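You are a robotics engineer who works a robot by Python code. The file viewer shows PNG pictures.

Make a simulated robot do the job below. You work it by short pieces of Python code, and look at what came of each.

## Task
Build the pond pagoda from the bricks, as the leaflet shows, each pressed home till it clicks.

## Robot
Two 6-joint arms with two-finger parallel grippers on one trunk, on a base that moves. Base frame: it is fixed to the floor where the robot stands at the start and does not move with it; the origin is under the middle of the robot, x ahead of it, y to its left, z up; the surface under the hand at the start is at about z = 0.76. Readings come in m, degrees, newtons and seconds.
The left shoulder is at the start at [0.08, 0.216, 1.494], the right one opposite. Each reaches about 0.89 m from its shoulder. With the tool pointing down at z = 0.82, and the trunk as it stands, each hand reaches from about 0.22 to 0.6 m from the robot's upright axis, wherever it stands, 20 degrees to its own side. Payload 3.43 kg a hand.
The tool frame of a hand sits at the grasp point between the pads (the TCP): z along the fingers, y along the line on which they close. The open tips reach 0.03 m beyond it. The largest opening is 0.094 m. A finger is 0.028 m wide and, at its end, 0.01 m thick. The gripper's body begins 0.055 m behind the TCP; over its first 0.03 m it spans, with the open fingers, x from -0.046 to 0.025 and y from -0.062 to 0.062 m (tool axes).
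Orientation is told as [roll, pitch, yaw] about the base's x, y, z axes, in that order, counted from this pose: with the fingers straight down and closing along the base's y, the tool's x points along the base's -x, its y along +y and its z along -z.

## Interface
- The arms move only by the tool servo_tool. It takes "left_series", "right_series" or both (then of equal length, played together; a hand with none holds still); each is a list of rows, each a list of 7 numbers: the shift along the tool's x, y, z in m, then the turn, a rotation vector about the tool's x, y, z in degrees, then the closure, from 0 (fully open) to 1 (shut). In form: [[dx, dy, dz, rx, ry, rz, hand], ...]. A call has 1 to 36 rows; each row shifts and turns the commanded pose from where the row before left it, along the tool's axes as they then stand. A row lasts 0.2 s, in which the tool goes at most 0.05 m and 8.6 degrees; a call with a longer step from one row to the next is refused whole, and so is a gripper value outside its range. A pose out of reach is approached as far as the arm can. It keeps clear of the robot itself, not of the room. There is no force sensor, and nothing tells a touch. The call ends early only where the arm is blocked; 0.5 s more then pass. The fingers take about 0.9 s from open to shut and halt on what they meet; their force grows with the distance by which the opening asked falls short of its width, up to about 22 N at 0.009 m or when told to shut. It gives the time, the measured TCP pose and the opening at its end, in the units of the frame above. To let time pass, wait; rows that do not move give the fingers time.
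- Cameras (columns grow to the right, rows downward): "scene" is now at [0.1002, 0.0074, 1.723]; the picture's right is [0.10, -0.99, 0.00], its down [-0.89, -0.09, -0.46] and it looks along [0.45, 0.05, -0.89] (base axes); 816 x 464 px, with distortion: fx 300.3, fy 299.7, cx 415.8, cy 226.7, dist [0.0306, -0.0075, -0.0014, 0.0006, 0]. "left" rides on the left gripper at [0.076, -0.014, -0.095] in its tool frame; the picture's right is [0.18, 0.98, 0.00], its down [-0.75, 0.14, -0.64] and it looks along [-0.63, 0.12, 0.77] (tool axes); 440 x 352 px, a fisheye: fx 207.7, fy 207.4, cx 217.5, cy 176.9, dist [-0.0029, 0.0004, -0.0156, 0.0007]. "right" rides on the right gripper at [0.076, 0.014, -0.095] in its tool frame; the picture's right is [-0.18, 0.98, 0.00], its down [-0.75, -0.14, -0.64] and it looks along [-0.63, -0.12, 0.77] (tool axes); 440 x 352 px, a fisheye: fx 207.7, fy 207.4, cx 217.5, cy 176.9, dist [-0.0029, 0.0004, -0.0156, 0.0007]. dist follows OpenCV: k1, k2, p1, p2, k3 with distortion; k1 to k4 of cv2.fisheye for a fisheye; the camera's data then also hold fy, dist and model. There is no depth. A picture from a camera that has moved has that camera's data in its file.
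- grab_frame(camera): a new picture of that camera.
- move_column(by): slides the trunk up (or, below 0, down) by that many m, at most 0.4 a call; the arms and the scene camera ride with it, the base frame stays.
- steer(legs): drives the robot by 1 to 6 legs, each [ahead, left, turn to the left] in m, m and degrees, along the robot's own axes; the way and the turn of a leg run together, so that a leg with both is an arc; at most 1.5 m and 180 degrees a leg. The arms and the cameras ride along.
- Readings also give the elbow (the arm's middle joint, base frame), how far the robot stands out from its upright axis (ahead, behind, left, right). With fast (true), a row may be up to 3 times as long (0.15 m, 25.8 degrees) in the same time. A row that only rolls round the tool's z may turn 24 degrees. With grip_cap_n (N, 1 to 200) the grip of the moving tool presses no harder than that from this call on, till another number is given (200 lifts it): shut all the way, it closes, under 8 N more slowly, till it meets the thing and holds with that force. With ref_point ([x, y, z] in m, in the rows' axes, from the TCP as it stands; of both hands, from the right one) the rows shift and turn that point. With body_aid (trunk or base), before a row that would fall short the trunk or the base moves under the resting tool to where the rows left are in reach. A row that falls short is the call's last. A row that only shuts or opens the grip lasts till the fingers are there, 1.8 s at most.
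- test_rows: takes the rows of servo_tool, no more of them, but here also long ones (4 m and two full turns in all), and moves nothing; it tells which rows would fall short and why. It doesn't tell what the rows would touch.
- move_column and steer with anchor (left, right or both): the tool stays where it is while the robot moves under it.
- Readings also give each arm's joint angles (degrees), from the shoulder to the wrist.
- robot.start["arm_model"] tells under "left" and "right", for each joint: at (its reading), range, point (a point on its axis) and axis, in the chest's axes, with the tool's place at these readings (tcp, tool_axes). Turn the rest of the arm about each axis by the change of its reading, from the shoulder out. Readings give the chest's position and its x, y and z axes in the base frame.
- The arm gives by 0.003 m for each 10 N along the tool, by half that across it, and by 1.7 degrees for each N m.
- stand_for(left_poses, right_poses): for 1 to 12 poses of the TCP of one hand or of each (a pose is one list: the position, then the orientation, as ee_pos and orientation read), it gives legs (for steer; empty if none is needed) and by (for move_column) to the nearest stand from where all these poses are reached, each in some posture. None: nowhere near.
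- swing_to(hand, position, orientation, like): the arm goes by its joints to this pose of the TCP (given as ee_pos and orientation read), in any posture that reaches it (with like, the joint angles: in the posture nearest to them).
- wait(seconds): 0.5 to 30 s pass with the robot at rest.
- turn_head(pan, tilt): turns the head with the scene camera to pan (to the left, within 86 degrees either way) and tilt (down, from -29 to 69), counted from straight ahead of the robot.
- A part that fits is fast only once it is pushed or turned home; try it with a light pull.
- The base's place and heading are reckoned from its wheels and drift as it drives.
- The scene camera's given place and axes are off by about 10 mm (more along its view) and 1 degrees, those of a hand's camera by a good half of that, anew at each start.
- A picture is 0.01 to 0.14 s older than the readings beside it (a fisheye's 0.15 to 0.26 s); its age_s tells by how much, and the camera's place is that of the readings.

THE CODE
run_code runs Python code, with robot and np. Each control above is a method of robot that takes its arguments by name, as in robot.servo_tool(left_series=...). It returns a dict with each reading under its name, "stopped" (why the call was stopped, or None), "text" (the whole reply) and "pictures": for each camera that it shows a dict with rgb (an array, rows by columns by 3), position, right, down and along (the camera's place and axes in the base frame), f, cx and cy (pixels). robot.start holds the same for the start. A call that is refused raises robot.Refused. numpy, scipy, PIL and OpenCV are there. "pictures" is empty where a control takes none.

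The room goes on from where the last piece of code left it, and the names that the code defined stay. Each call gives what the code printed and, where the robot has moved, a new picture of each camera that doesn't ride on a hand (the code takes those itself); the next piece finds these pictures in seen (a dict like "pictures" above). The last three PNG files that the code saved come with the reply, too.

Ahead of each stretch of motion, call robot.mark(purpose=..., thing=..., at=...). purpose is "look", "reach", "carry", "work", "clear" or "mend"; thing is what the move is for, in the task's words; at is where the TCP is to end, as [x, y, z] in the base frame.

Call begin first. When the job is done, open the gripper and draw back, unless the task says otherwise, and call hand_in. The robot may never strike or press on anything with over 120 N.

Request:
begin()

```text
The code runs in /workdir/runs/start0.
clock: 0.0
left_ee_pos: [0.5331, 0.2874, 1.0565]
left_orientation: [0.0, 0.0, -0.1]
left_gripper_width: 0.0941
left_joint angles: [9.0, 19.1, 0.0, 95.5, 0.0, -114.6, -9.0]
left_elbow: [0.2318, 0.2421, 1.1634]
right_ee_pos: [0.4733, -0.1399, 0.9748]
right_orientation: [-0.1, -0.1, 0.0]
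right_gripper_width: 0.0941
right_joint angles: [-11.0, 7.3, 0.0, 96.6, 0.0, -103.7, 10.9]
right_elbow: [0.1607, -0.1951, 1.1385]
trunk travel left (down, up): [-0.826, 0.014]
robot x, y, heading: [-0.0046, 0.0004, 0.1]
stands out: [0.578, 0.336, 0.349, 0.304]
chest position: [0.0004, 0.0005, 1.4942]
chest axes: [[1.0, 0.0, -0.0002], [0.0, 1.0, 0.0], [0.0002, 0.0, 1.0]]
head pan, tilt: [5.9, 62.9]
at 0 s; pictures: scene
```

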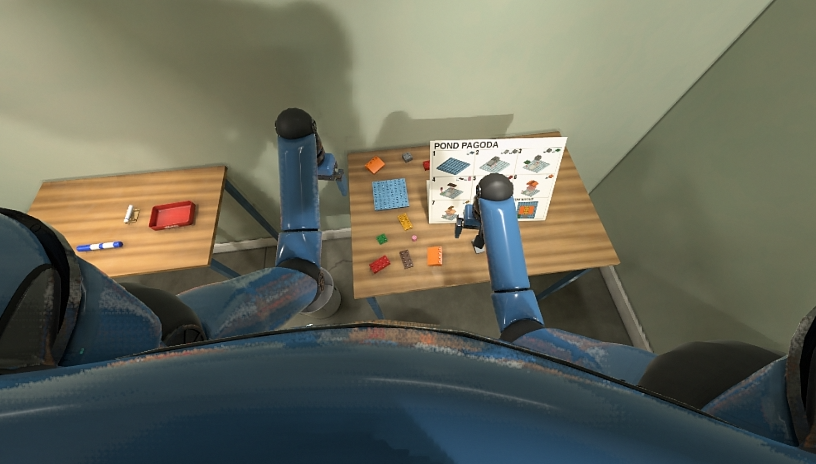

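```python
from PIL import Image
import cv2, json
print(robot.start.keys())
print(robot.start['text'])
print(robot.start['arm_model'])
pics={}
for c in ['scene','left','right']:
    r=robot.grab_frame(camera=c)
    p=r['pictures'][c]; pics[c]=p
    print(c,{k:v for k,v in p.items() if k!='rgb'})
def save(rgb,name,s=1,box=None):
    im=Image.fromarray(rgb)
    if box: im=im.crop(box)
    im=im.resize((int(im.width*s),int(im.height*s)),Image.LANCZOS); im.save(name)
save(pics['scene']['rgb'],'s.png',5,(340,120,630,310))
save(pics['left']['rgb'],'l.png',2)
save(pics['right']['rgb'],'r.png',3)
```

```text
dict_keys(['stopped', 'text', 'clock', 'left_ee_pos', 'left_orientation', 'left_gripper_width', 'left_joint angles', 'left_elbow', 'right_ee_pos', 'right_orientation', 'right_gripper_width', 'right_joint angles', 'right_elbow', 'trunk travel left (down, up)', 'robot x, y, heading', 'stands out', 'chest position', 'chest axes', 'head pan, tilt', 'pictures', 'arm_model'])
clock: 0.0
left_ee_pos: [0.5331, 0.2874, 1.0565]
left_orientation: [0.0, 0.0, -0.1]
left_gripper_width: 0.0941
left_joint angles: [9.0, 19.1, 0.0, 95.5, 0.0, -114.6, -9.0]
left_elbow: [0.2318, 0.2421, 1.1634]
right_ee_pos: [0.4733, -0.1399, 0.9748]
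right_orientation: [-0.1, -0.1, 0.0]
right_gripper_width: 0.0941
right_joint angles: [-11.0, 7.3, 0.0, 96.6, 0.0, -103.7, 10.9]
right_elbow: [0.1607, -0.1951, 1.1385]
trunk travel left (down, up): [-0.826, 0.014]
robot x, y, heading: [-0.0046, 0.0004, 0.1]
stands out: [0.578, 0.336, 0.349, 0.304]
chest position: [0.0004, 0.0005, 1.4942]
chest axes: [[1.0, 0.0, -0.0002], [0.0, 1.0, 0.0], [0.0002, 0.0, 1.0]]
head pan, tilt: [5.9, 62.9]
{'left': {'at': [8.97, 19.12, 0.0, 95.53, 0.0, -114.65, -8.97], 'range': [[-107.0, 107.0], [-66.0, 124.0], [0.0, 0.0], [2.0, 147.0], [-164.0, 164.0], [-115.0, 115.0], [-172.0, 172.0]], 'point': [[0.0796, 0.2156, 0.1021], [0.0797, 0.2156, 0.0002], [0.1149, 0.2211, -0.1025], [0.2315, 0.2396, -0.3301], [0.338, 0.2564, -0.3213], [0.5318, 0.287, -0.2312], [0.5319, 0.287, -0.3012]], 'axis': [[-0.0002, 0.0, 1.0], [0.156, -0.9878, 0.0], [0.0, 0.0, 0.0], [0.156, -0.9878, 0.0], [-0.8976, -0.1417, -0.4173], [0.156, -0.9878, 0.0], [-0.0003, -0.0001, 1.0]], 'slides': [False, False, False, False, False, False, False], 'tcp': [0.5319, 0.287, -0.4362], 'tool_axes': [[-1.0, 0.0, -0.0003], [0.0, 1.0, 0.0001], [0.0003, 0.0001, -1.0]]}, 'right': {'at': [-10.98, 7.25, 0.0, 96.55, -0.04, -103.72, 10.88], 'range': [[-107.0, 107.0], [-66.0, 124.0], [0.0, 0.0], [2.0, 147.0], [-164.0, 164.0], [-115.0, 115.0], [-172.0, 172.0]], 'point': [[0.0796, -0.2157, 0.1021], [0.0797, -0.2157, 0.0002], [0.0932, -0.2131, -0.1076], [0.1607, -0.2, -0.3546], [0.2663, -0.1795, -0.3663], [0.4721, -0.1396, -0.3147], [0.4722, -0.1396, -0.3847]], 'axis': [[0.0002, 0.0, -1.0], [0.1904, -0.9817, 0.0], [0.0, 0.0, 0.0], [0.1904, -0.9817, 0.0], [0.9533, 0.1849, 0.2389], [0.1902, -0.9817, 0.0007], [0.0019, -0.0004, -1.0]], 'slides': [False, False, False, False, False, False, False], 'tcp': [0.4725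, -0.1396, -0.5197], 'tool_axes': [[-1.0, -0.0015, -0.0019], [-0.0015, 1.0, -0.0004], [0.0019, -0.0004, -1.0]]}}
scene {'position': array([0.1002, 0.0074, 1.723 ]), 'right': array([ 0.1035, -0.9946,  0.    ]), 'down': array([-0.8854, -0.0921, -0.4557]), 'along': array([ 0.4532,  0.0472, -0.8901]), 'f': 300.3, 'cx': 415.8, 'cy': 226.7, 'fy': 299.7, 'dist': array([ 0.0306, -0.0075, -0.0014,  0.0006,  0.    ]), 'model': 'radial', 'age_s': 0.027}
left {'position': array([0.4569, 0.2724, 1.152 ]), 'right': array([-0.1846,  0.9828,  0.    ]), 'down': array([0.7534, 0.1416, 0.6421]), 'along': array([ 0.6311,  0.1185, -0.7666]), 'f': 207.7, 'cx': 217.5, 'cy': 176.9, 'fy': 207.4, 'dist': array([-0.0029,  0.0004, -0.0156,  0.0007]), 'model': 'fisheye', 'age_s': 0.219}
right {'position': array([ 0.3969, -0.1262,  1.0671]), 'right': array([ 1.826e-01,  9.832e-01, -1.000e-04]), 'down': array([ 0.7527, -0.1397,  0.6433]), 'along': array([ 0.6325, -0.1176, -0.7655]), 'f': 207.7, 'cx': 217.5, 'cy': 176.9, 'fy': 207.4, 'dist': array([-0.0029,  0.0004, -0.0156,  0.0007]), 'model': 'fisheye', 'age_s': 0.254}
at 0 s; pictures: s.png, l.png, r.png
```

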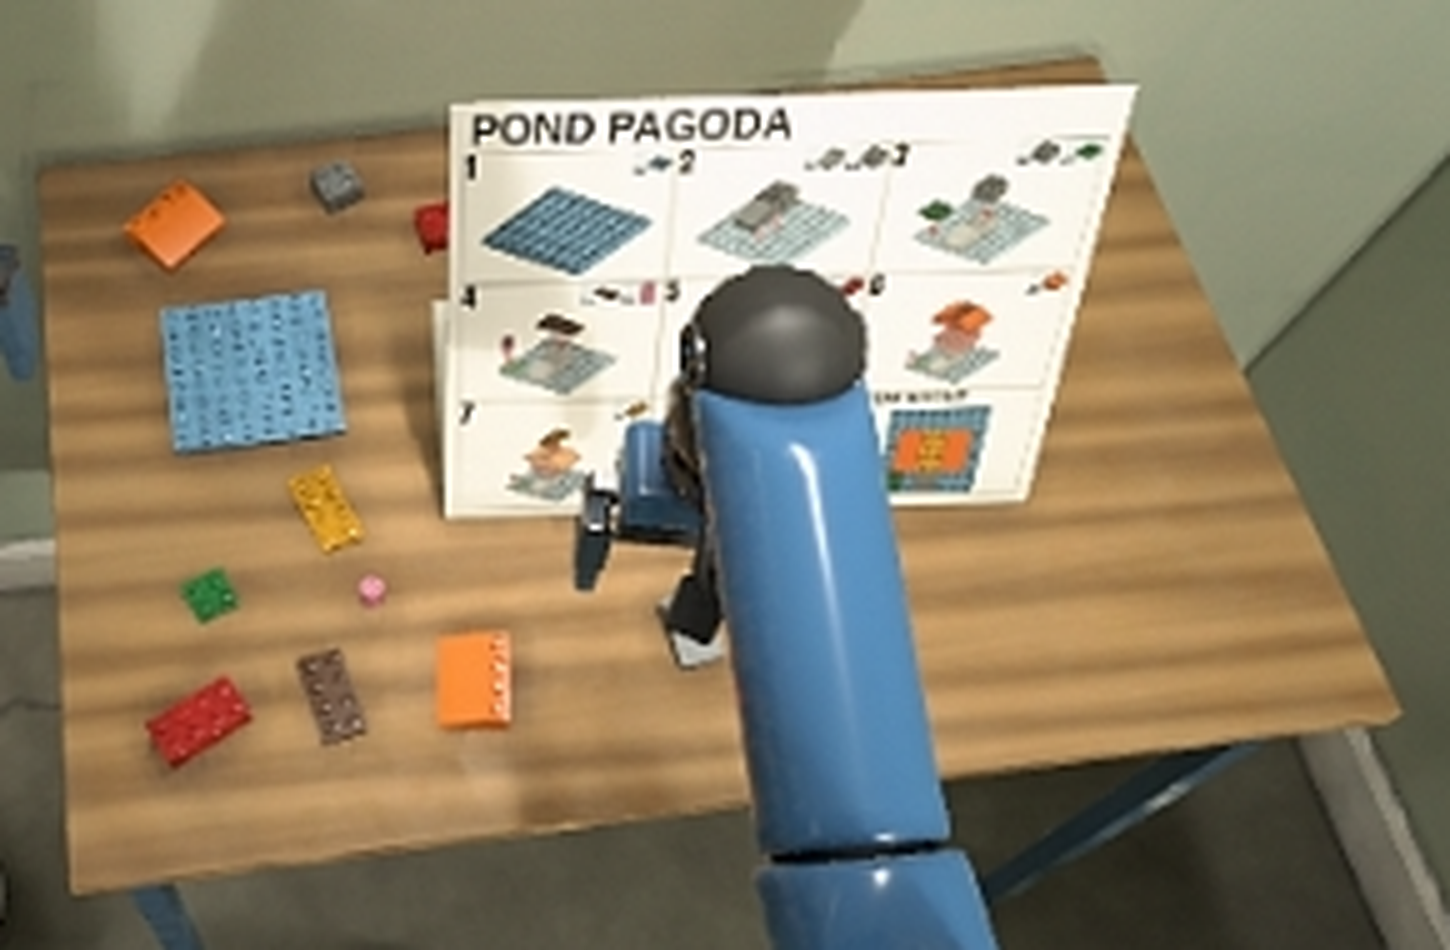

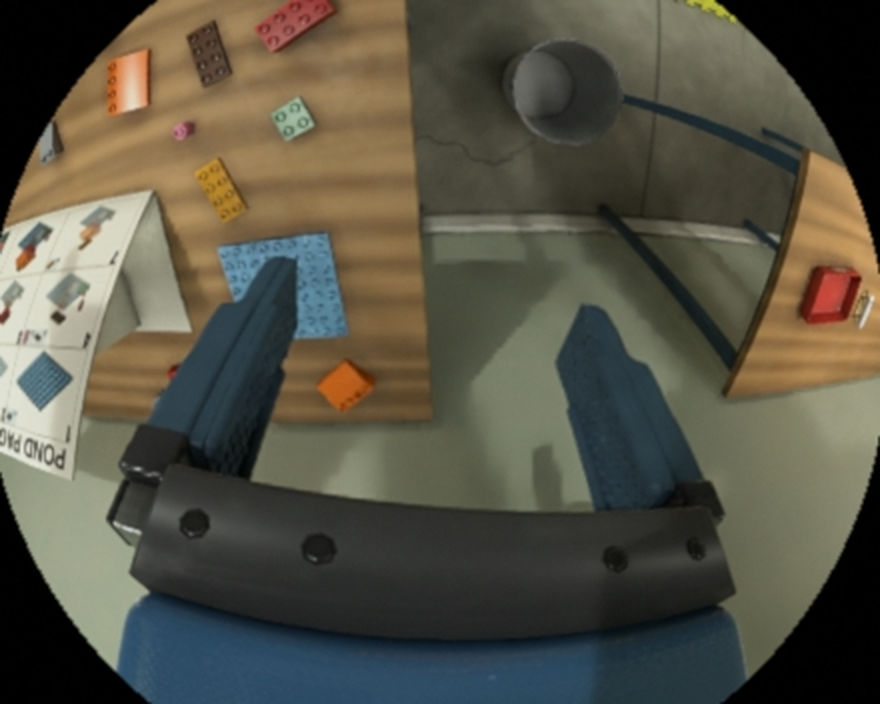

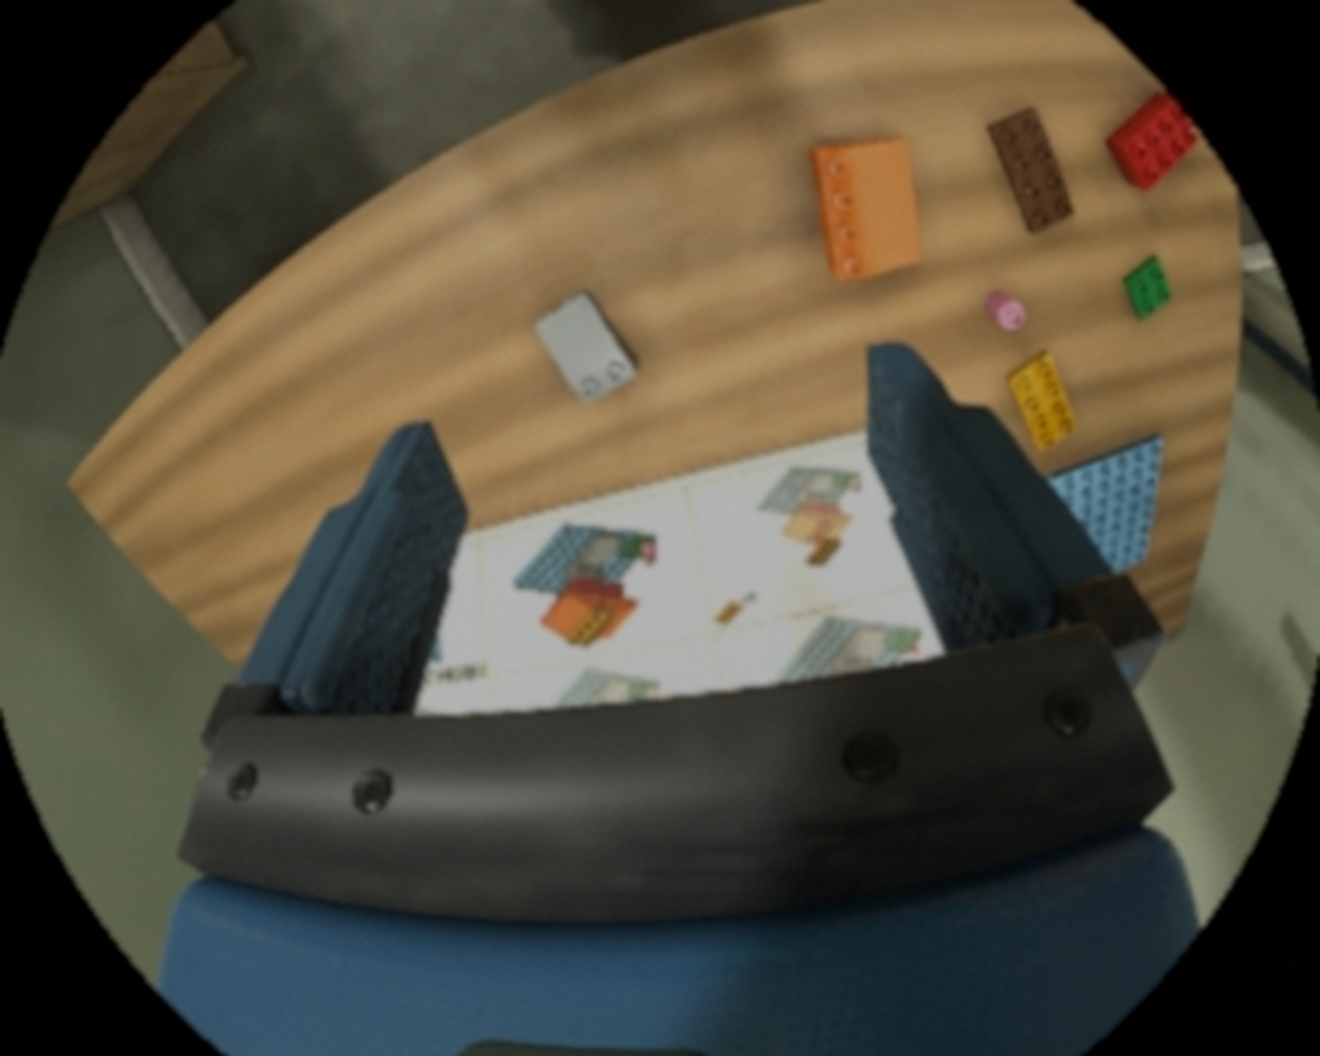

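```python
from scipy.spatial.transform import Rotation as Rot
from scipy.optimize import least_squares
np.set_printoptions(precision=4,suppress=True,linewidth=160)
def camR(p): return np.stack([p['right'],p['down'],p['along']],1)
def Kof(p): return np.array([[p['f'],0,p['cx']],[0,p['fy'],p['cy']],[0,0,1.]])
def proj(p,X):
    X=np.atleast_2d(np.asarray(X,float)); c=(X-p['position'])@camR(p)
    d=p['dist']
    if p['model']=='fisheye':
        r=np.hypot(c[:,0],c[:,1]); th=np.arctan2(r,c[:,2])
        td=th*(1+d[0]*th**2+d[1]*th**4+d[2]*th**6+d[3]*th**8)
        s=td/np.maximum(r,1e-12); x=c[:,0]*s; y=c[:,1]*s
    else:
        a=c[:,0]/c[:,2]; b=c[:,1]/c[:,2]; r2=a*a+b*b
        k=1+d[0]*r2+d[1]*r2**2+d[4]*r2**3
        x=a*k+2*d[2]*a*b+d[3]*(r2+2*a*a); y=b*k+d[2]*(r2+2*b*b)+2*d[3]*a*b
    return np.stack([p['f']*x+p['cx'],p['fy']*y+p['cy']],1)
def ray(p,uv):
    uv=np.atleast_2d(np.asarray(uv,float)); d=p['dist']
    if p['model']=='fisheye':
        x=(uv[:,0]-p['cx'])/p['f']; y=(uv[:,1]-p['cy'])/p['fy']; td=np.hypot(x,y); th=td.copy()
        for _ in range(20):
            th=th-(th*(1+d[0]*th**2+d[1]*th**4+d[2]*th**6+d[3]*th**8)-td)/(1+3*d[0]*th**2+5*d[1]*th**4+7*d[2]*th**6+9*d[3]*th**8)
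        s=np.sin(th)/np.maximum(td,1e-12); c=np.stack([x*s,y*s,np.cos(th)],1)
    else:
        n=cv2.undistortPoints(uv.reshape(-1,1,2),Kof(p),np.asarray(d)).reshape(-1,2); c=np.c_[n,np.ones(len(n))]; c/=np.linalg.norm(c,axis=1,keepdims=True)
    return c@camR(p).T
def onz(p,uv,z):
    r=ray(p,uv); t=(z-p['position'][2])/r[:,2]; return p['position']+r*t[:,None]
def tri(obs):
    A=np.zeros((3,3)); b=np.zeros(3)
    for p,uv in obs:
        r=ray(p,uv)[0]; M=np.eye(3)-np.outer(r,r); A+=M; b+=M@p['position']
    X=np.linalg.solve(A,b); return X,[np.round(proj(p,X)[0]-uv,1) for p,uv in obs]
S,L,R_=pics['scene'],pics['left'],pics['right']
def sp(x,y): return (340+x/5-0.5,120+y/5-0.5)
print('leaflet TL',tri([(S,sp(450,104)),(L,(73/2-.5,478/2-.5))]))
print('leaflet BL',tri([(S,sp(446,518)),(L,(153/2-.5,191/2-.5))]))
print('BL,BR',onz(S,[sp(446,518),sp(1027,499)],0.76))
print('plate',onz(S,[sp(160,309),sp(326,292),sp(345,430),sp(174,450)],0.766))
print('plate c',tri([(S,sp(174,450)),(L,(328/2-.5,233/2-.5)),(R_,(1163/3-.5,437/3-.5))]))
print('table',onz(S,[sp(40,172),sp(1098,57),sp(1400,712),sp(72,892)],0.76))
for n,xy in dict(or1=(175,225),gray=(337,186),red2=(433,226),yel=(325,507),green=(210,594),pink=(371,589),red=(198,720),brown=(331,696),or2=(474,680),gsl=(695,635)).items():
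    print(n,onz(S,[sp(*xy)],0.772))
def rect(p,o,ex,ey,w,h,res):
    xs=np.arange(0,w,res); ys=np.arange(0,h,res); X,Y=np.meshgrid(xs,ys)
    P=np.asarray(o)+X.reshape(-1,1)*np.asarray(ex)+Y.reshape(-1,1)*np.asarray(ey)
    uv=proj(p,P).astype(np.float32)
    return cv2.remap(p['rgb'],uv[:,0].reshape(X.shape),uv[:,1].reshape(X.shape),cv2.INTER_CUBIC)
```

```text
leaflet TL (array([0.7301, 0.0307, 1.0451]), [array([0.5, 1.6]), array([0.9, 2.9])])
leaflet BL (array([0.587 , 0.0132, 0.8043]), [array([-0. , -0.1]), array([-0. , -0.2])])
BL,BR [[ 0.61    0.0135  0.76  ]
 [ 0.6687 -0.404   0.76  ]]
plate [[0.7666 0.2494 0.766 ]
 [0.796  0.1234 0.766 ]
 [0.6728 0.0943 0.766 ]
 [0.6426 0.2177 0.766 ]]
plate c (array([0.6296, 0.2044, 0.7749]), [array([2.7, 2.1]), array([ 4. , -0.6]), array([1.9, 4.2])])
table [[ 0.8953  0.3716  0.76  ]
 [ 1.1091 -0.5     0.76  ]
 [ 0.5282 -0.6351  0.76  ]
 [ 0.3142  0.2293  0.76  ]]
or1 [[0.8438 0.2497 0.772 ]]
gray [[0.8965 0.1264 0.772 ]]
red2 [[0.8642 0.0459 0.772 ]]
yel [[0.6035 0.1006 0.772 ]]
green [[0.5267 0.1721 0.772 ]]
pink [[0.5422 0.0608 0.772 ]]
red [[0.4338 0.1656 0.772 ]]
brown [[0.46   0.0791 0.772 ]]
or2 [[ 0.4816 -0.0159  0.772 ]]
gsl [[ 0.5304 -0.1644  0.772 ]]
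at 0 s; pictures: none, as the robot has not moved
```

```python
def lp(x,y): return (x/2-.5,y/2-.5)
def rp(x,y): return (x/3-.5,y/3-.5)
for z in (0.75,0.76,0.77):
    print(z,'R bottom edge',onz(R_,[rp(468,532),rp(685,473),rp(866,431)],z).round(3).tolist(),'L BL',onz(L,[lp(153,191),lp(190,332)],z).round(3).tolist())
for n,a,b,c in [('pink',(371,589),(183,130),(1010,314)),('green',(210,594),(293,118),(1148,287)),('brown',(331,696),(209,53),(1031,170)),('yel',(325,507),(220,188),(1041,400))]:
    print(n,tri([(L,lp(*b)),(R_,rp(*c))]),tri([(S,sp(*a)),(R_,rp(*c))])[0])
print(tri([(L,lp(328,233)),(R_,rp(1163,437))]))
def f(x):
    o=np.array([x[0],x[1],0.76]); a=x[2]; t=x[3]; w=x[4]; h=x[5]
    ex=np.array([np.sin(a),-np.cos(a),0]); up=np.array([np.cos(a)*np.sin(t),np.sin(a)*np.sin(t),np.cos(t)])
    P=np.array([o,o+w*ex,o+h*up,o+w*ex+h*up])
    return (proj(S,P)-np.array([sp(446,518),sp(1027,499),sp(450,104),sp(1139,86)])).ravel()
s=least_squares(f,[0.61,0.01,0.14,0.5,0.42,0.3]); print(s.x,np.degrees(s.x[2:4]),s.fun)
save(L['rgb'],'l.png',5,(0,0,230,250))
img=rect(S,(1.15,0.45,0.77),(0,-1,0),(-1,0,0),1.15,0.9,0.001); Image.fromarray(img).save('top.png')
```

```text
0.75 R bottom edge [[0.635, -0.3, 0.75], [0.615, -0.147, 0.75], [0.603, -0.033, 0.75]] L BL [[0.608, -0.027, 0.75], [0.81, -0.004, 0.75]]
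0.76 R bottom edge [[0.628, -0.295, 0.76], [0.608, -0.147, 0.76], [0.597, -0.036, 0.76]] L BL [[0.604, -0.02, 0.76], [0.801, 0.003, 0.76]]
0.77 R bottom edge [[0.62, -0.289, 0.77], [0.602, -0.146, 0.77], [0.59, -0.039, 0.77]] L BL [[0.6, -0.012, 0.77], [0.792, 0.01, 0.77]]
pink (array([0.5248, 0.0414, 0.7818]), [array([ 0.8, -2.5]), array([-0.2,  3.2])]) [0.5405 0.0607 0.7546]
green (array([0.5138, 0.1534, 0.7702]), [array([ 0.9, -2.9]), array([-0.3,  3. ])]) [0.5241 0.1734 0.7542]
brown (array([0.4475, 0.0592, 0.7691]), [array([ 0.6, -2.6]), array([-0.2,  3.3])]) [0.4548 0.0756 0.755 ]
yel (array([0.5889, 0.0784, 0.7701]), [array([ 0.9, -2.8]), array([-0.2,  3.2])]) [0.6146 0.1048 0.7335]
(array([0.6263, 0.1975, 0.7732]), [array([ 1. , -2.8]), array([-0.2,  2.8])])
[0.6109 0.0136 0.1353 0.5114 0.4214 0.3006] [ 7.7529 29.3016] [-0.0345 -0.2261  0.0103  0.2267  0.0296  0.2303 -0.0107 -0.2308]
at 0 s; pictures: l.png, top.png
```

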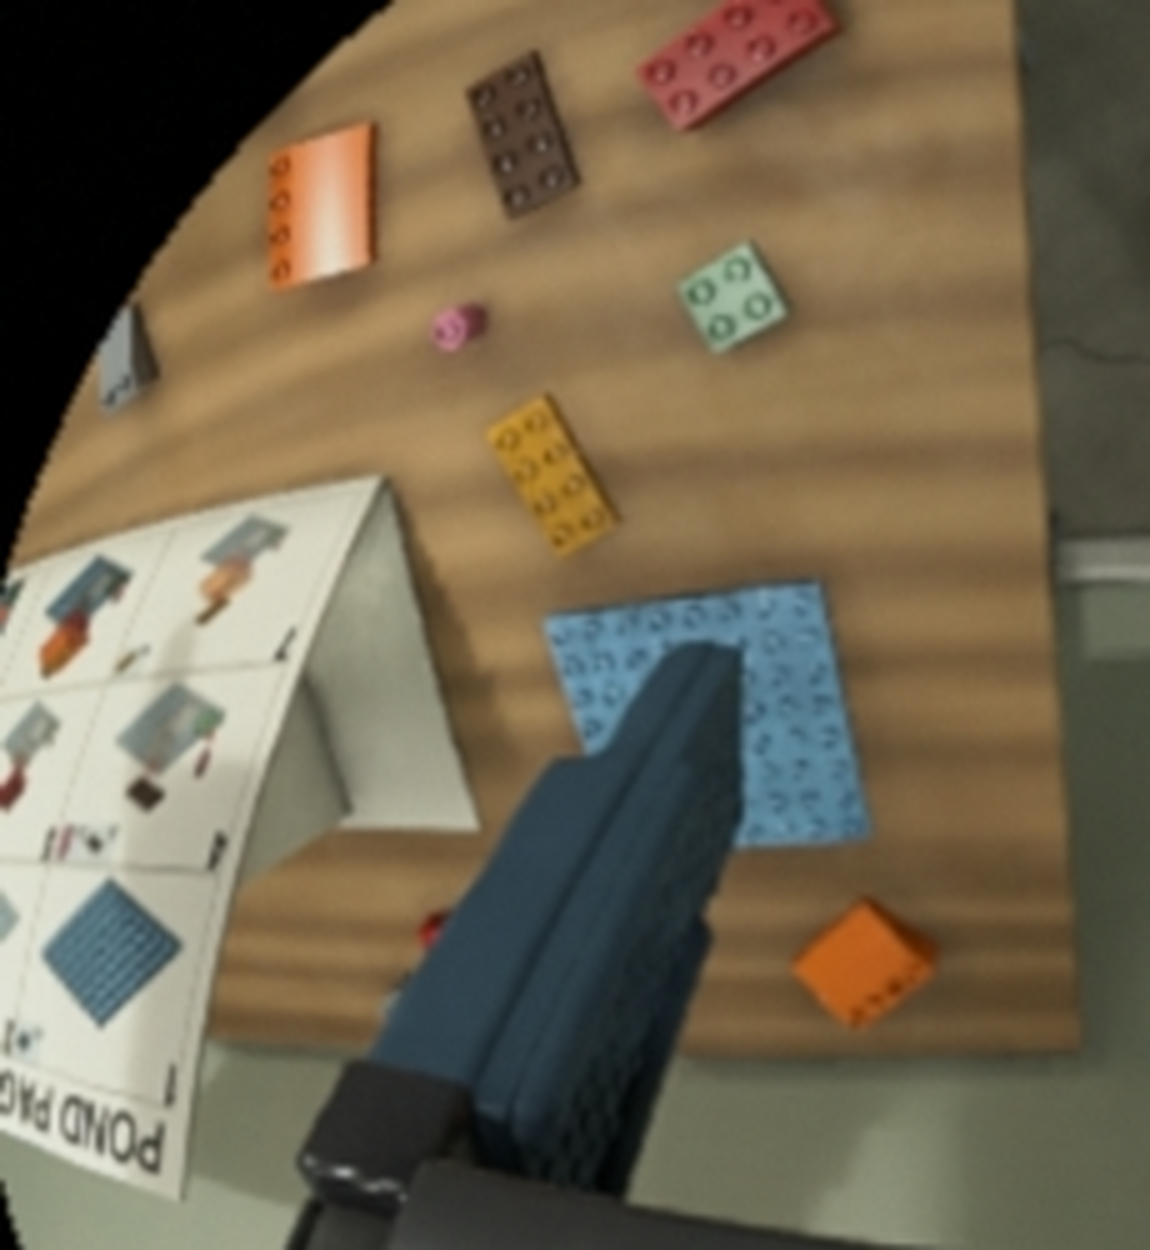

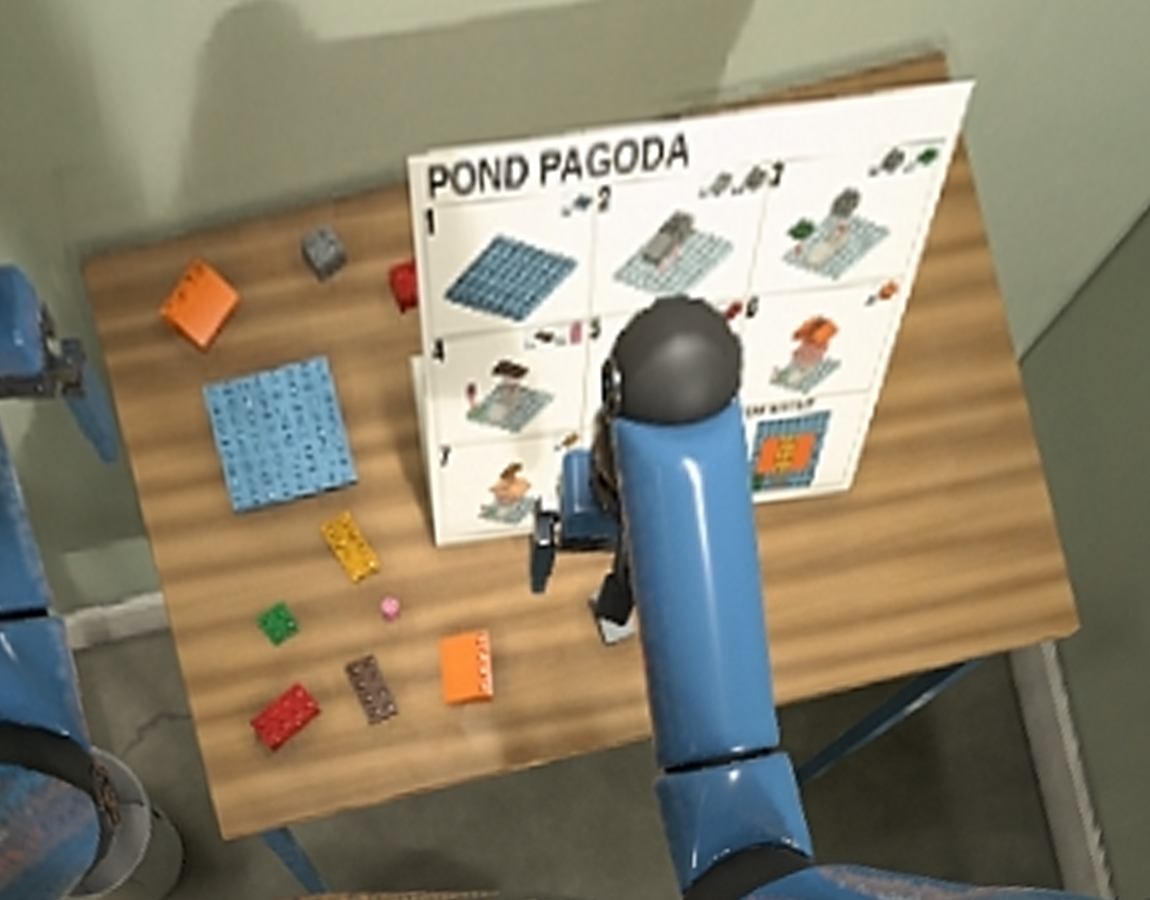

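```python
R0=np.diag([-1.,1,-1])
def o2R(o): return Rot.from_euler('xyz',o,degrees=True).as_matrix()@R0
def R2o(R): return Rot.from_matrix(R@R0).as_euler('xyz',degrees=True)
state={'last':robot.start,'grip':{'left':0.,'right':0.}}
def pose(h,r=None):
    r=r or state['last']; return np.array(r[h+'_ee_pos'],float),o2R(r[h+'_orientation'])
CAM={}
for h,p in (('left',L),('right',R_)):
    t,R=pose(h); CAM[h]=(R.T@(p['position']-t),R.T@camR(p)); print(h,CAM[h])
def fakecam(h,t,R,cal=None):
    c,Rc=(cal or CAM)[h]; p=dict(pics[h]); p['position']=t+R@c; M=R@Rc; p['right'],p['down'],p['along']=M[:,0],M[:,1],M[:,2]; return p
mask=np.zeros((352,440),np.uint8); cv2.circle(mask,(218,177),218,1,-1)
for poly in ([(430,420),(395,430),(325,510),(200,720),(160,1056),(1230,1056),(1180,640),(1080,560),(990,405),(900,340),(865,345),(870,450),(940,650),(420,710),(470,515)],):
    cv2.fillPoly(mask,[np.round(np.array(poly)/3).astype(np.int32)],0)
a=np.radians(7.4); t_=np.radians(30)
LO=np.array([0.592,-0.008,0.76]); LX=np.array([np.sin(a),-np.cos(a),0]); LU=np.array([np.cos(a)*np.sin(t_),np.sin(a)*np.sin(t_),np.cos(t_)]); LN=np.cross(LX,LU); print(LN)
def lookpose(u,v,d,pitch,yaw=7.4):
    R=o2R([0,-pitch,yaw]); c=LO+u*LX+v*LU+d*LN; t=c-R@CAM['right'][0]; 
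    tips=[t+R@np.array([x,y,0.03]) for x in(-.014,.014) for y in (-.057,.057)]+[t+R@np.array([-0.046,y,-0.055]) for y in (-.062,.062)]
    return t,R,min((q-LO)@LN for q in tips)
base=rect(S,np.array([0.6109,0.0136,0.76])+0.3*LU,LX,-LU,0.42,0.3,0.001)
outs=[]
for args in [(0.21,0.14,0.19,45),(0.21,0.14,0.18,55),(0.28,0.14,0.18,50),(0.14,0.14,0.18,50),(0.21,0.16,0.17,60),(0.21,0.12,0.17,65)]:
    t,R,cl=lookpose(*args); p=fakecam('right',t,R); p['rgb']=np.dstack([mask*255]*3)
    m=rect(p,LO+0.3*LU,LX,-LU,0.42,0.3,0.001); outs.append((base*(0.3+0.7*m/255.)).astype(np.uint8)); print(args,t,cl)
Image.fromarray(np.vstack([np.hstack(outs[:3]),np.hstack(outs[3:])])).save('cov.png')
```

```text
left (array([ 0.0762, -0.0151, -0.0955]), array([[ 0.1863, -0.7532, -0.6309],
       [ 0.9825,  0.1429,  0.1196],
       [ 0.    , -0.6421,  0.7666]]))
right (array([ 0.0762,  0.0135, -0.0925]), array([[-0.1826, -0.7538, -0.6312],
       [ 0.9832, -0.1408, -0.1163],
       [-0.0013, -0.6417,  0.7668]]))
[-0.8588 -0.1115  0.5   ]
(0.21, 0.14, 0.19, 45) [ 0.6453 -0.2265  0.9648] 0.04836013002504095
(0.21, 0.14, 0.18, 55) [ 0.6541 -0.2254  0.9807] 0.05014418427878388
(0.28, 0.14, 0.18, 50) [ 0.6635 -0.2947  0.9702] 0.043733622445372856
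(0.14, 0.14, 0.18, 50) [ 0.6454 -0.1559  0.9702] 0.043733622445372836
(0.21, 0.16, 0.17, 60) [ 0.6713 -0.2231  1.0034] 0.04754302727891864
(0.21, 0.12, 0.17, 65) [ 0.6493 -0.226   0.9789] 0.05343348098606831
at 0 s; pictures: cov.png
```

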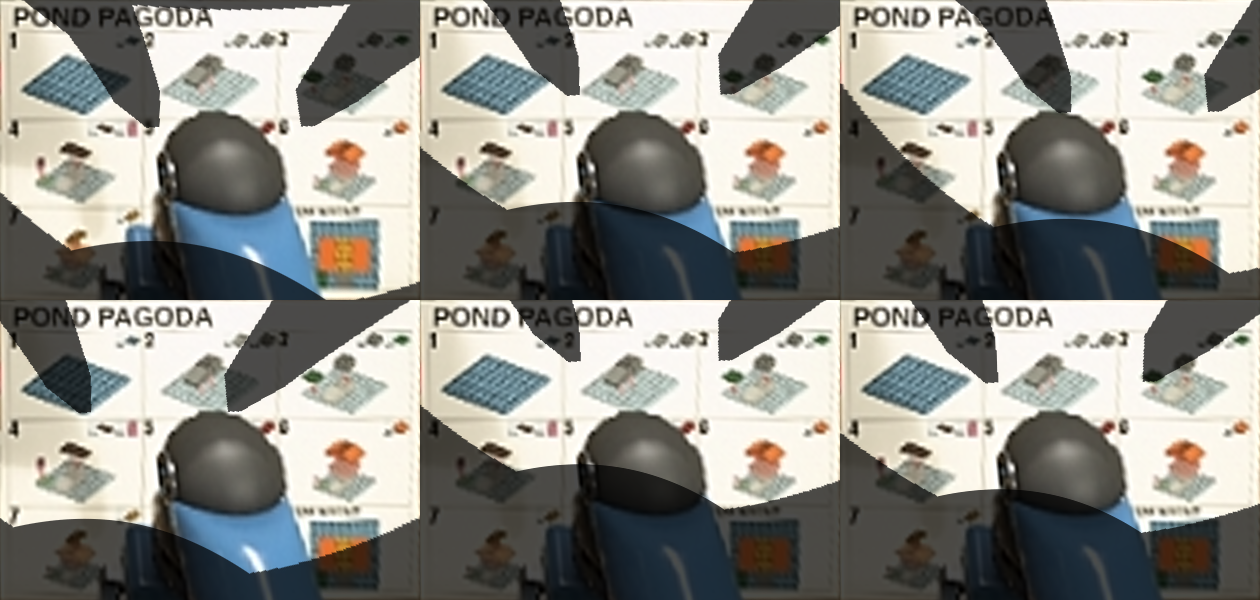

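```python
from scipy.spatial.transform import Slerp
r=robot.grab_frame(camera='right'); print(r['text'])
def rows_between(t0,Ra,poses):
    rows=[]; t,R=t0,Ra
    for tt,RR,g in poses:
        rows.append([*(R.T@(tt-t)),*Rot.from_matrix(R.T@RR).as_rotvec(degrees=True),float(np.clip(g,0,1))]); t,R=tt,RR
    return [[float(x) for x in r] for r in rows]
def path(t0,Ra,g0,wps,vmax=0.04,wmax=7.5,blend=True):
    """wps: list of (t,R,g); smooth eased path through them"""
    pts=[(t0,Ra,g0)]+[(np.asarray(t,float),R,g) for t,R,g in wps]
    dur=[]
    for (ta,A,_),(tb,B,_) in zip(pts[:-1],pts[1:]):
        rv=Rot.from_matrix(A.T@B).as_rotvec(degrees=True)
        dur.append(max(np.linalg.norm(tb-ta)/vmax,np.linalg.norm(rv)/wmax,1e-3))
    cum=np.r_[0,np.cumsum(dur)]; T=cum[-1]
    n=int(np.ceil(T+1.0)) if T>1 else (2 if T>0.25 else 1)
    w=np.ones(n)
    if n>=3: w[0]=0.55; w[-1]=0.45
    s=np.cumsum(w)/w.sum()*T
    out=[]
    for x in s:
        i=min(np.searchsorted(cum,x,side='right')-1,len(dur)-1); f=np.clip((x-cum[i])/dur[i],0,1)
        (ta,A,ga),(tb,B,gb)=pts[i],pts[i+1]
        out.append((ta+(tb-ta)*f,A@Rot.from_rotvec(Rot.from_matrix(A.T@B).as_rotvec()*f).as_matrix(),ga+(gb-ga)*f))
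    return out
cmd={}
def startpose(h): return cmd.get(h) or pose(h)
def plan(h,wps,**k):
    t0,Ra=startpose(h); ps=path(t0,Ra,state['grip'][h],wps,**k); return rows_between(t0,Ra,ps),ps
def report(r,h):
    print(h,np.array(r[h+'_ee_pos']),r[h+'_orientation'],'w',r[h+'_gripper_width'],'J',r[h+'_joint angles'],'chest',r['chest position'],'stopped',r['stopped'],'t',r['clock'])
def go(h,wps,cap=None,test=False,extra={},**k):
    rows,ps=plan(h,wps,**k)
    if test: print(robot.test_rows(**{h+'_series':rows})['text']); return
    kw={h+'_series':rows}; kw.update(extra)
    if cap: kw['grip_cap_n']=cap
    r=robot.servo_tool(**kw); state['last']=r; state['grip'][h]=ps[-1][2]
    report(r,h); t,R=pose(h,r); print('  err mm',(t-ps[-1][0])*1000,'deg',Rot.from_matrix(R@ps[-1][1].T).as_rotvec(degrees=True))
    return r
shots=[]
def shot(c):
    r=robot.grab_frame(camera=c); p=r['pictures'][c]; state['last']=r if 'left_ee_pos' in r else state['last']
    p['cam']=c; p['read']=state['last']; shots.append(p); return p
t,R,cl=lookpose(0.25,0.105,0.18,45); print(t,cl)
go('right',[(t,R,0)],test=True)
```

```text
taken
[ 0.6417 -0.2673  0.9295] 0.038360130025040816
every row is in reach
at 0 s; pictures: scene
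```

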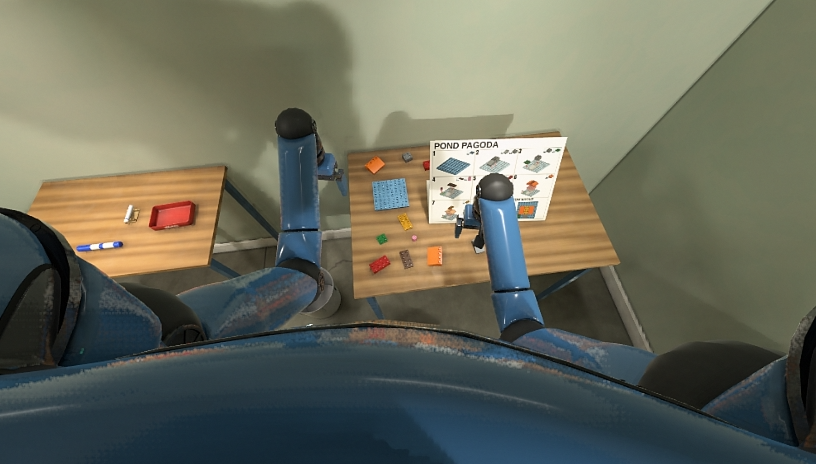

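```python
robot.mark(purpose='look',thing='leaflet',at=[float(x) for x in t])
r=go('right',[(t,R,0)]); print(r['text'])
p=shot('right'); tt,RR=pose('right'); print(RR.T@(p['position']-tt))
save(p['rgb'][::-1,::-1],'r.png',3)
Image.fromarray(rect(p,LO+0.31*LU-0.01*LX,LX,-LU,0.44,0.32,0.0003)).save('leaf1.png')
```

```text
right [ 0.6416 -0.2656  0.9278] [0.1, -45.1, 7.2] w 0.0941 J [9.5, 12.1, 0.0, 71.1, 18.4, -40.8, -26.1] chest [0.0004, 0.0006, 1.4942] stopped None t 2.1
  err mm [-0.1115  1.6957 -1.6647] deg [ 0.0828 -0.0902 -0.1292]
clock: 2.1
left_ee_pos: [0.5333, 0.2874, 1.0561]
left_orientation: [0.0, 0.0, -0.1]
left_gripper_width: 0.0941
left_joint angles: [9.0, 19.1, 0.0, 95.4, 0.0, -114.6, -9.0]
left_elbow: [0.2318, 0.2421, 1.1634]
right_ee_pos: [0.6416, -0.2656, 0.9278]
right_orientation: [0.1, -45.1, 7.2]
right_gripper_width: 0.0941
right_joint angles: [9.5, 12.1, 0.0, 71.1, 18.4, -40.8, -26.1]
right_elbow: [0.19, -0.235, 1.1477]
right joints allow a turn about the tool's z of: [200.0, -140.0]
trunk travel left (down, up): [-0.826, 0.014]
robot x, y, heading: [-0.0046, 0.0004, 0.1]
stands out: [0.679, 0.336, 0.349, 0.338]
chest position: [0.0004, 0.0006, 1.4942]
chest axes: [[1.0, 0.0, -0.0002], [0.0, 1.0, -0.0001], [0.0002, 0.0001, 1.0]]
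head pan, tilt: [5.9, 62.9]
[ 0.0778  0.0127 -0.0939]
at 2 s; pictures: scene, r.png, leaf1.png
```

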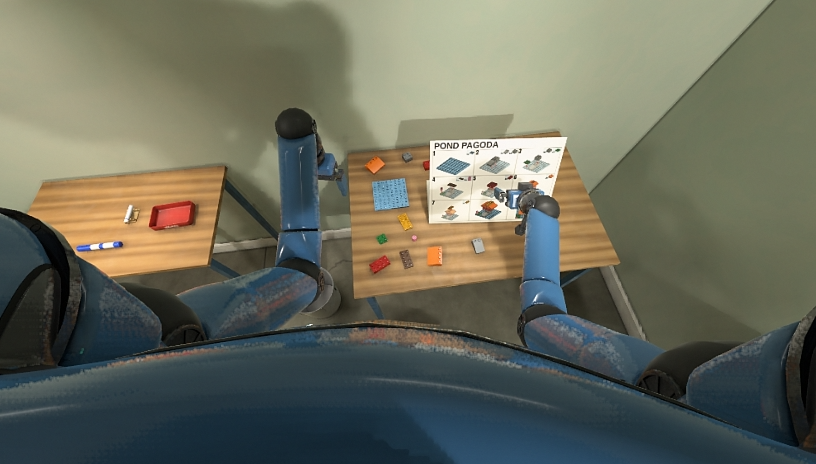

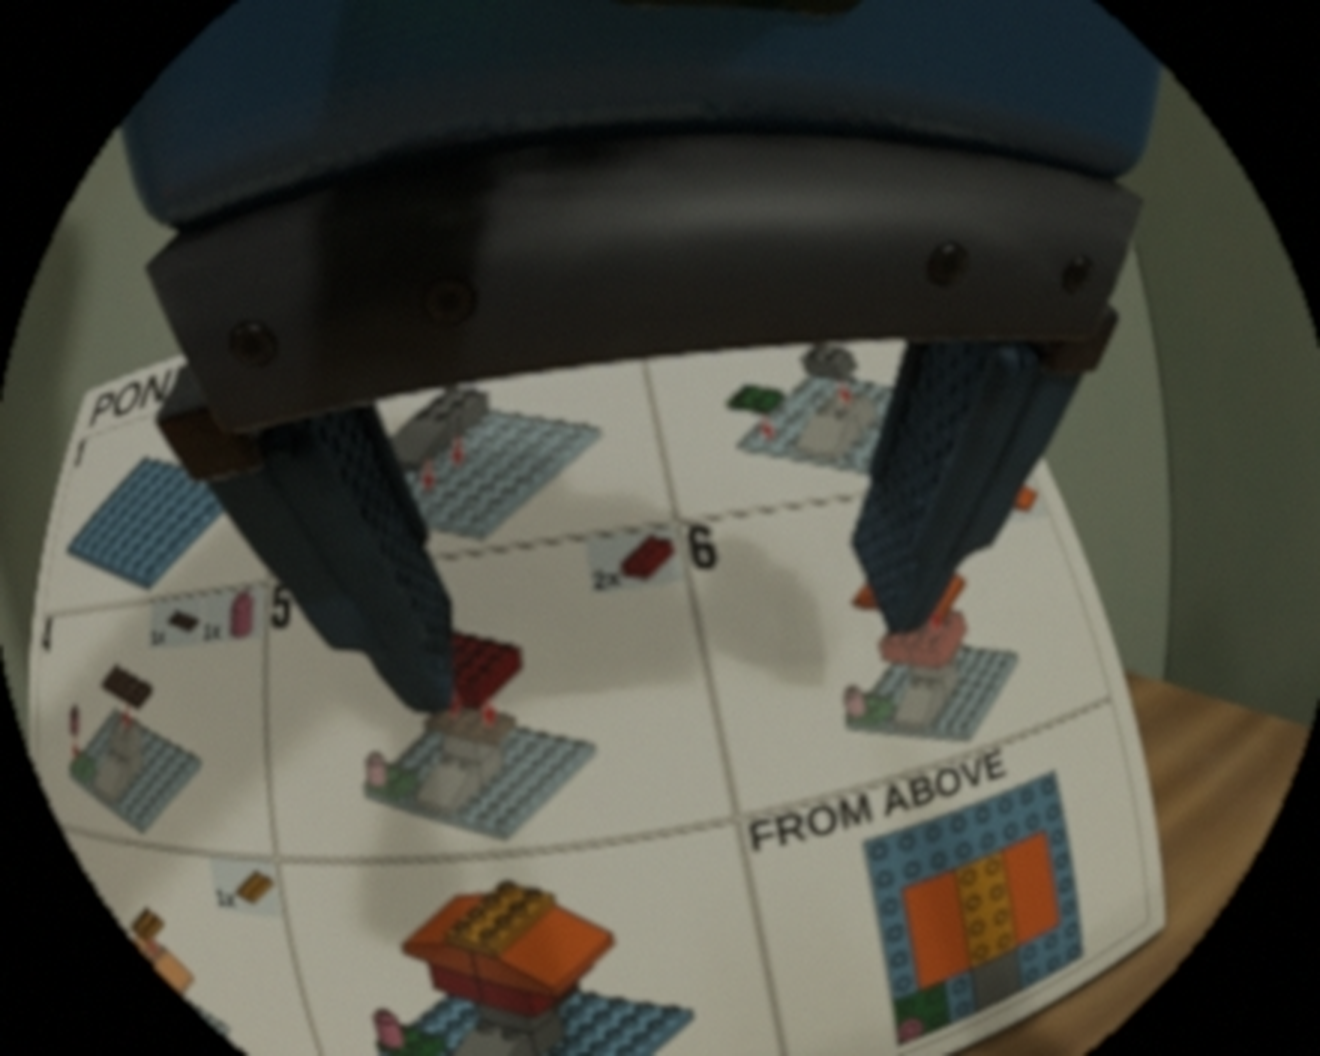

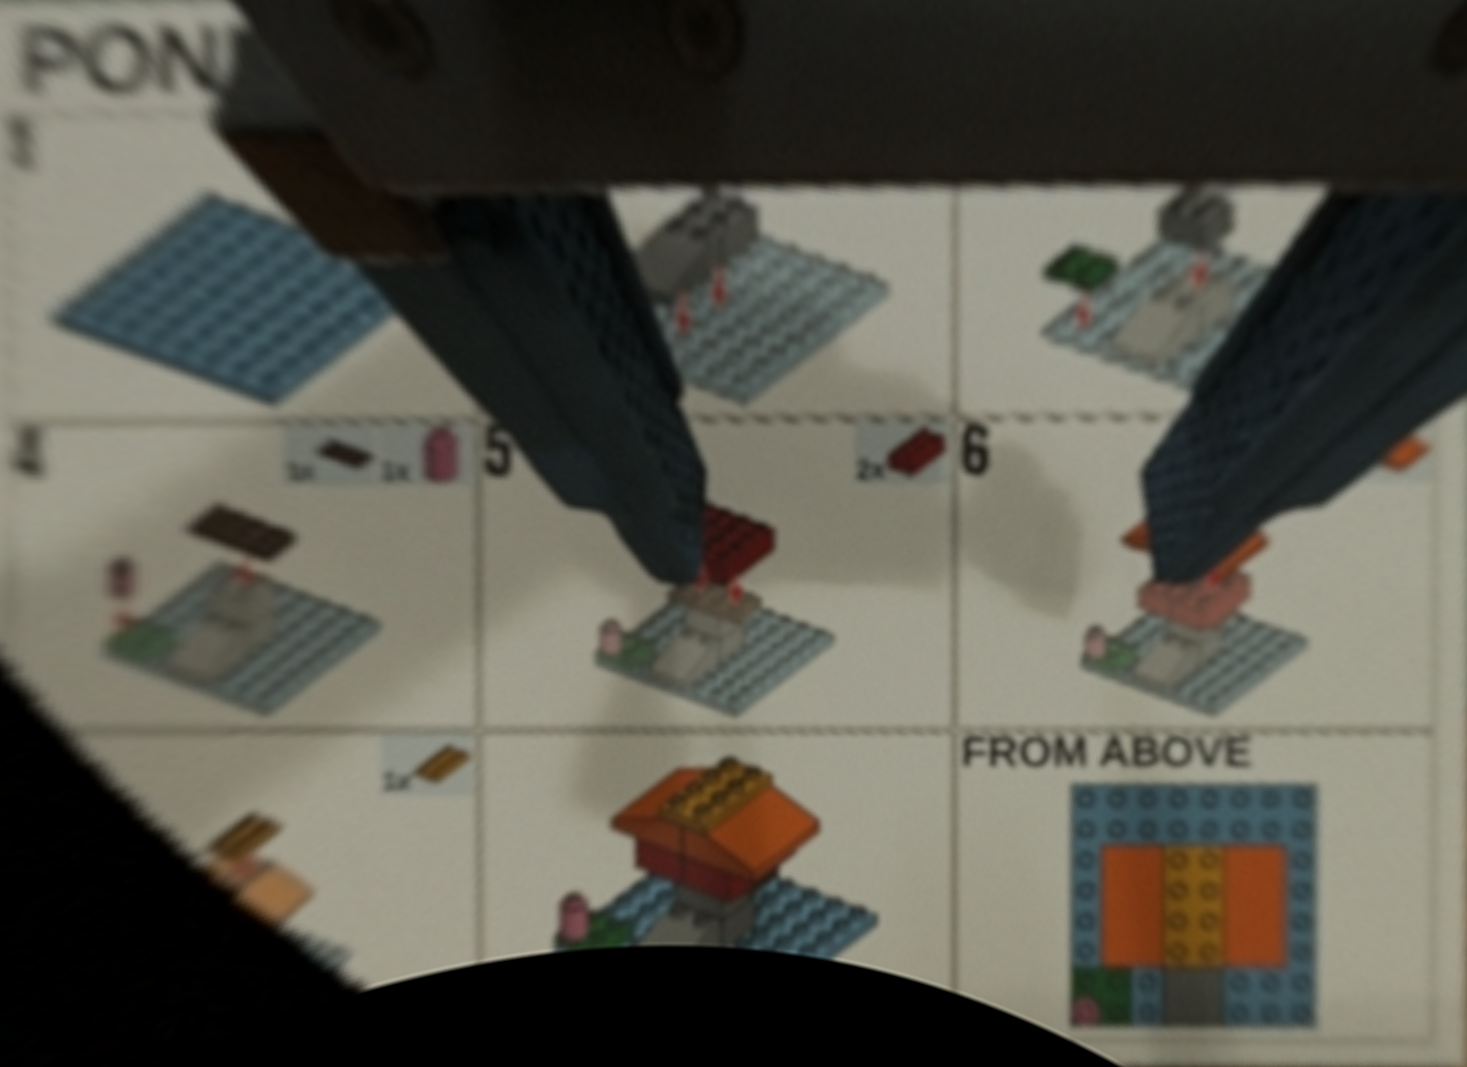

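```python
CAM['right']=(np.array([0.076,0.014,-0.095]),CAM['right'][1]); CAM['left']=(np.array([0.076,-0.014,-0.095]),CAM['left'][1])
outs=[]
for args in [(0.27,0.2,0.16,62),(0.28,0.21,0.16,60),(0.25,0.2,0.17,60),(0.26,0.19,0.15,68),(0.27,0.22,0.15,62),(0.22,0.2,0.16,62)]:
    t,R,cl=lookpose(*args); p=fakecam('right',t,R); p['rgb']=np.dstack([mask*255]*3)
    m=rect(p,LO+0.3*LU,LX,-LU,0.42,0.3,0.001); outs.append((base*(0.3+0.7*m/255.)).astype(np.uint8)); print(args,t,cl)
Image.fromarray(np.vstack([np.hstack(outs[:3]),np.hstack(outs[3:])])).save('cov.png')
for p in (R_,shots[0]):
    M=camR(p)@CAM['right'][1].T; print(p['position']-M@CAM['right'][0],R2o(M))
```

```text
(0.27, 0.2, 0.16, 62) [ 0.7089 -0.2792  1.0357] 0.037239915418168096
(0.28, 0.21, 0.16, 60) [ 0.7159 -0.2884  1.0402] 0.03499999999999984
(0.25, 0.2, 0.17, 60) [ 0.6984 -0.2604  1.0365] 0.04499999999999994
(0.26, 0.19, 0.15, 68) [ 0.7083 -0.2692  1.0344] 0.03484522366682777
(0.27, 0.22, 0.15, 62) [ 0.7274 -0.2768  1.048 ] 0.027239915418168018
(0.22, 0.2, 0.16, 62) [ 0.7025 -0.2296  1.0357] 0.03723991541816797
[ 0.4731 -0.1404  0.9723] [-0.1 -0.1  0. ]
[ 0.6413 -0.267   0.9259] [ -0.0419 -45.1442   7.3073]
at 2 s; pictures: cov.png
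```

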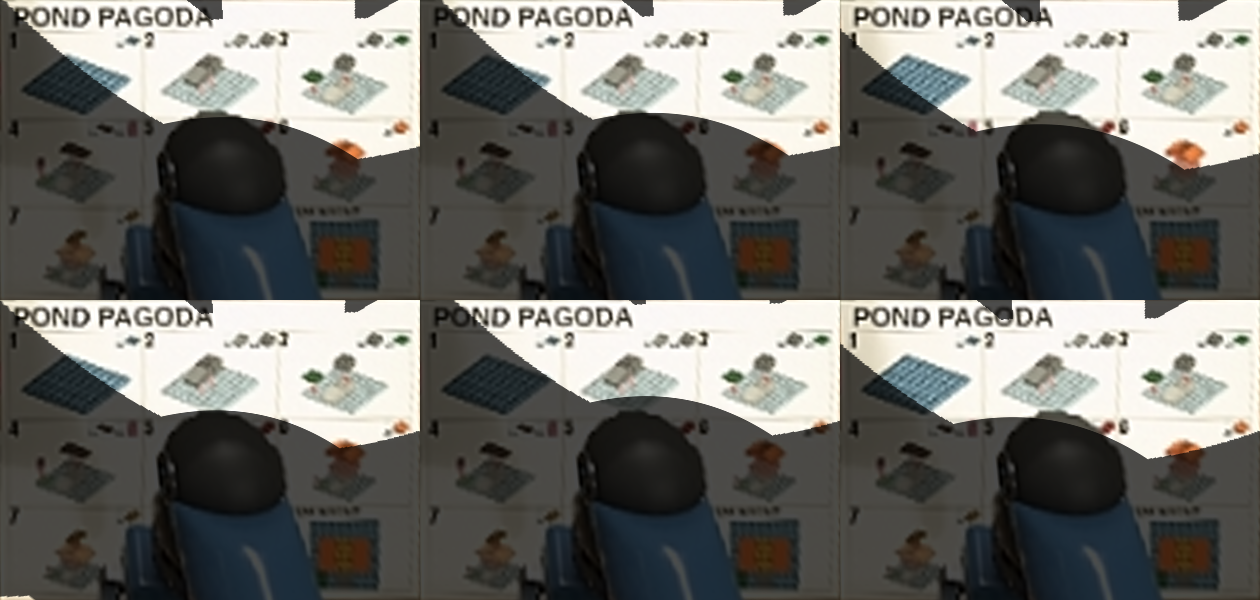

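```python
t,R,cl=lookpose(0.26,0.18,0.168,55); print(t,cl)
robot.mark(purpose='look',thing='leaflet',at=[float(x) for x in t])
r=go('right',[(t,R,0)])
p=shot('right'); M=camR(p)@CAM['right'][1].T; print(p['position']-M@CAM['right'][0],R2o(M))
im=rect(p,LO+0.29*LU+0.12*LX,LX,-LU,0.31,0.2,0.0002)
Image.fromarray(np.clip(im*1.4,0,255).astype(np.uint8)).save('leaf2.png')
save(p['rgb'][::-1,::-1],'r.png',2)
```

```text
[ 0.6927 -0.2712  1.0077] 0.035631645891242555
right [ 0.6928 -0.272   1.0085] [0.1, -54.9, 7.6] w 0.0941 J [10.1, 15.8, 0.0, 75.7, 23.0, -40.3, -28.4] chest [0.0006, 0.0006, 1.4942] stopped None t 3.5
  err mm [ 0.14   -0.7722  0.8496] deg [0.0439 0.1066 0.2819]
[ 0.6927 -0.2727  1.0076] [  0.3322 -54.9452   7.4363]
at 4 s; pictures: scene, leaf2.png, r.png
```

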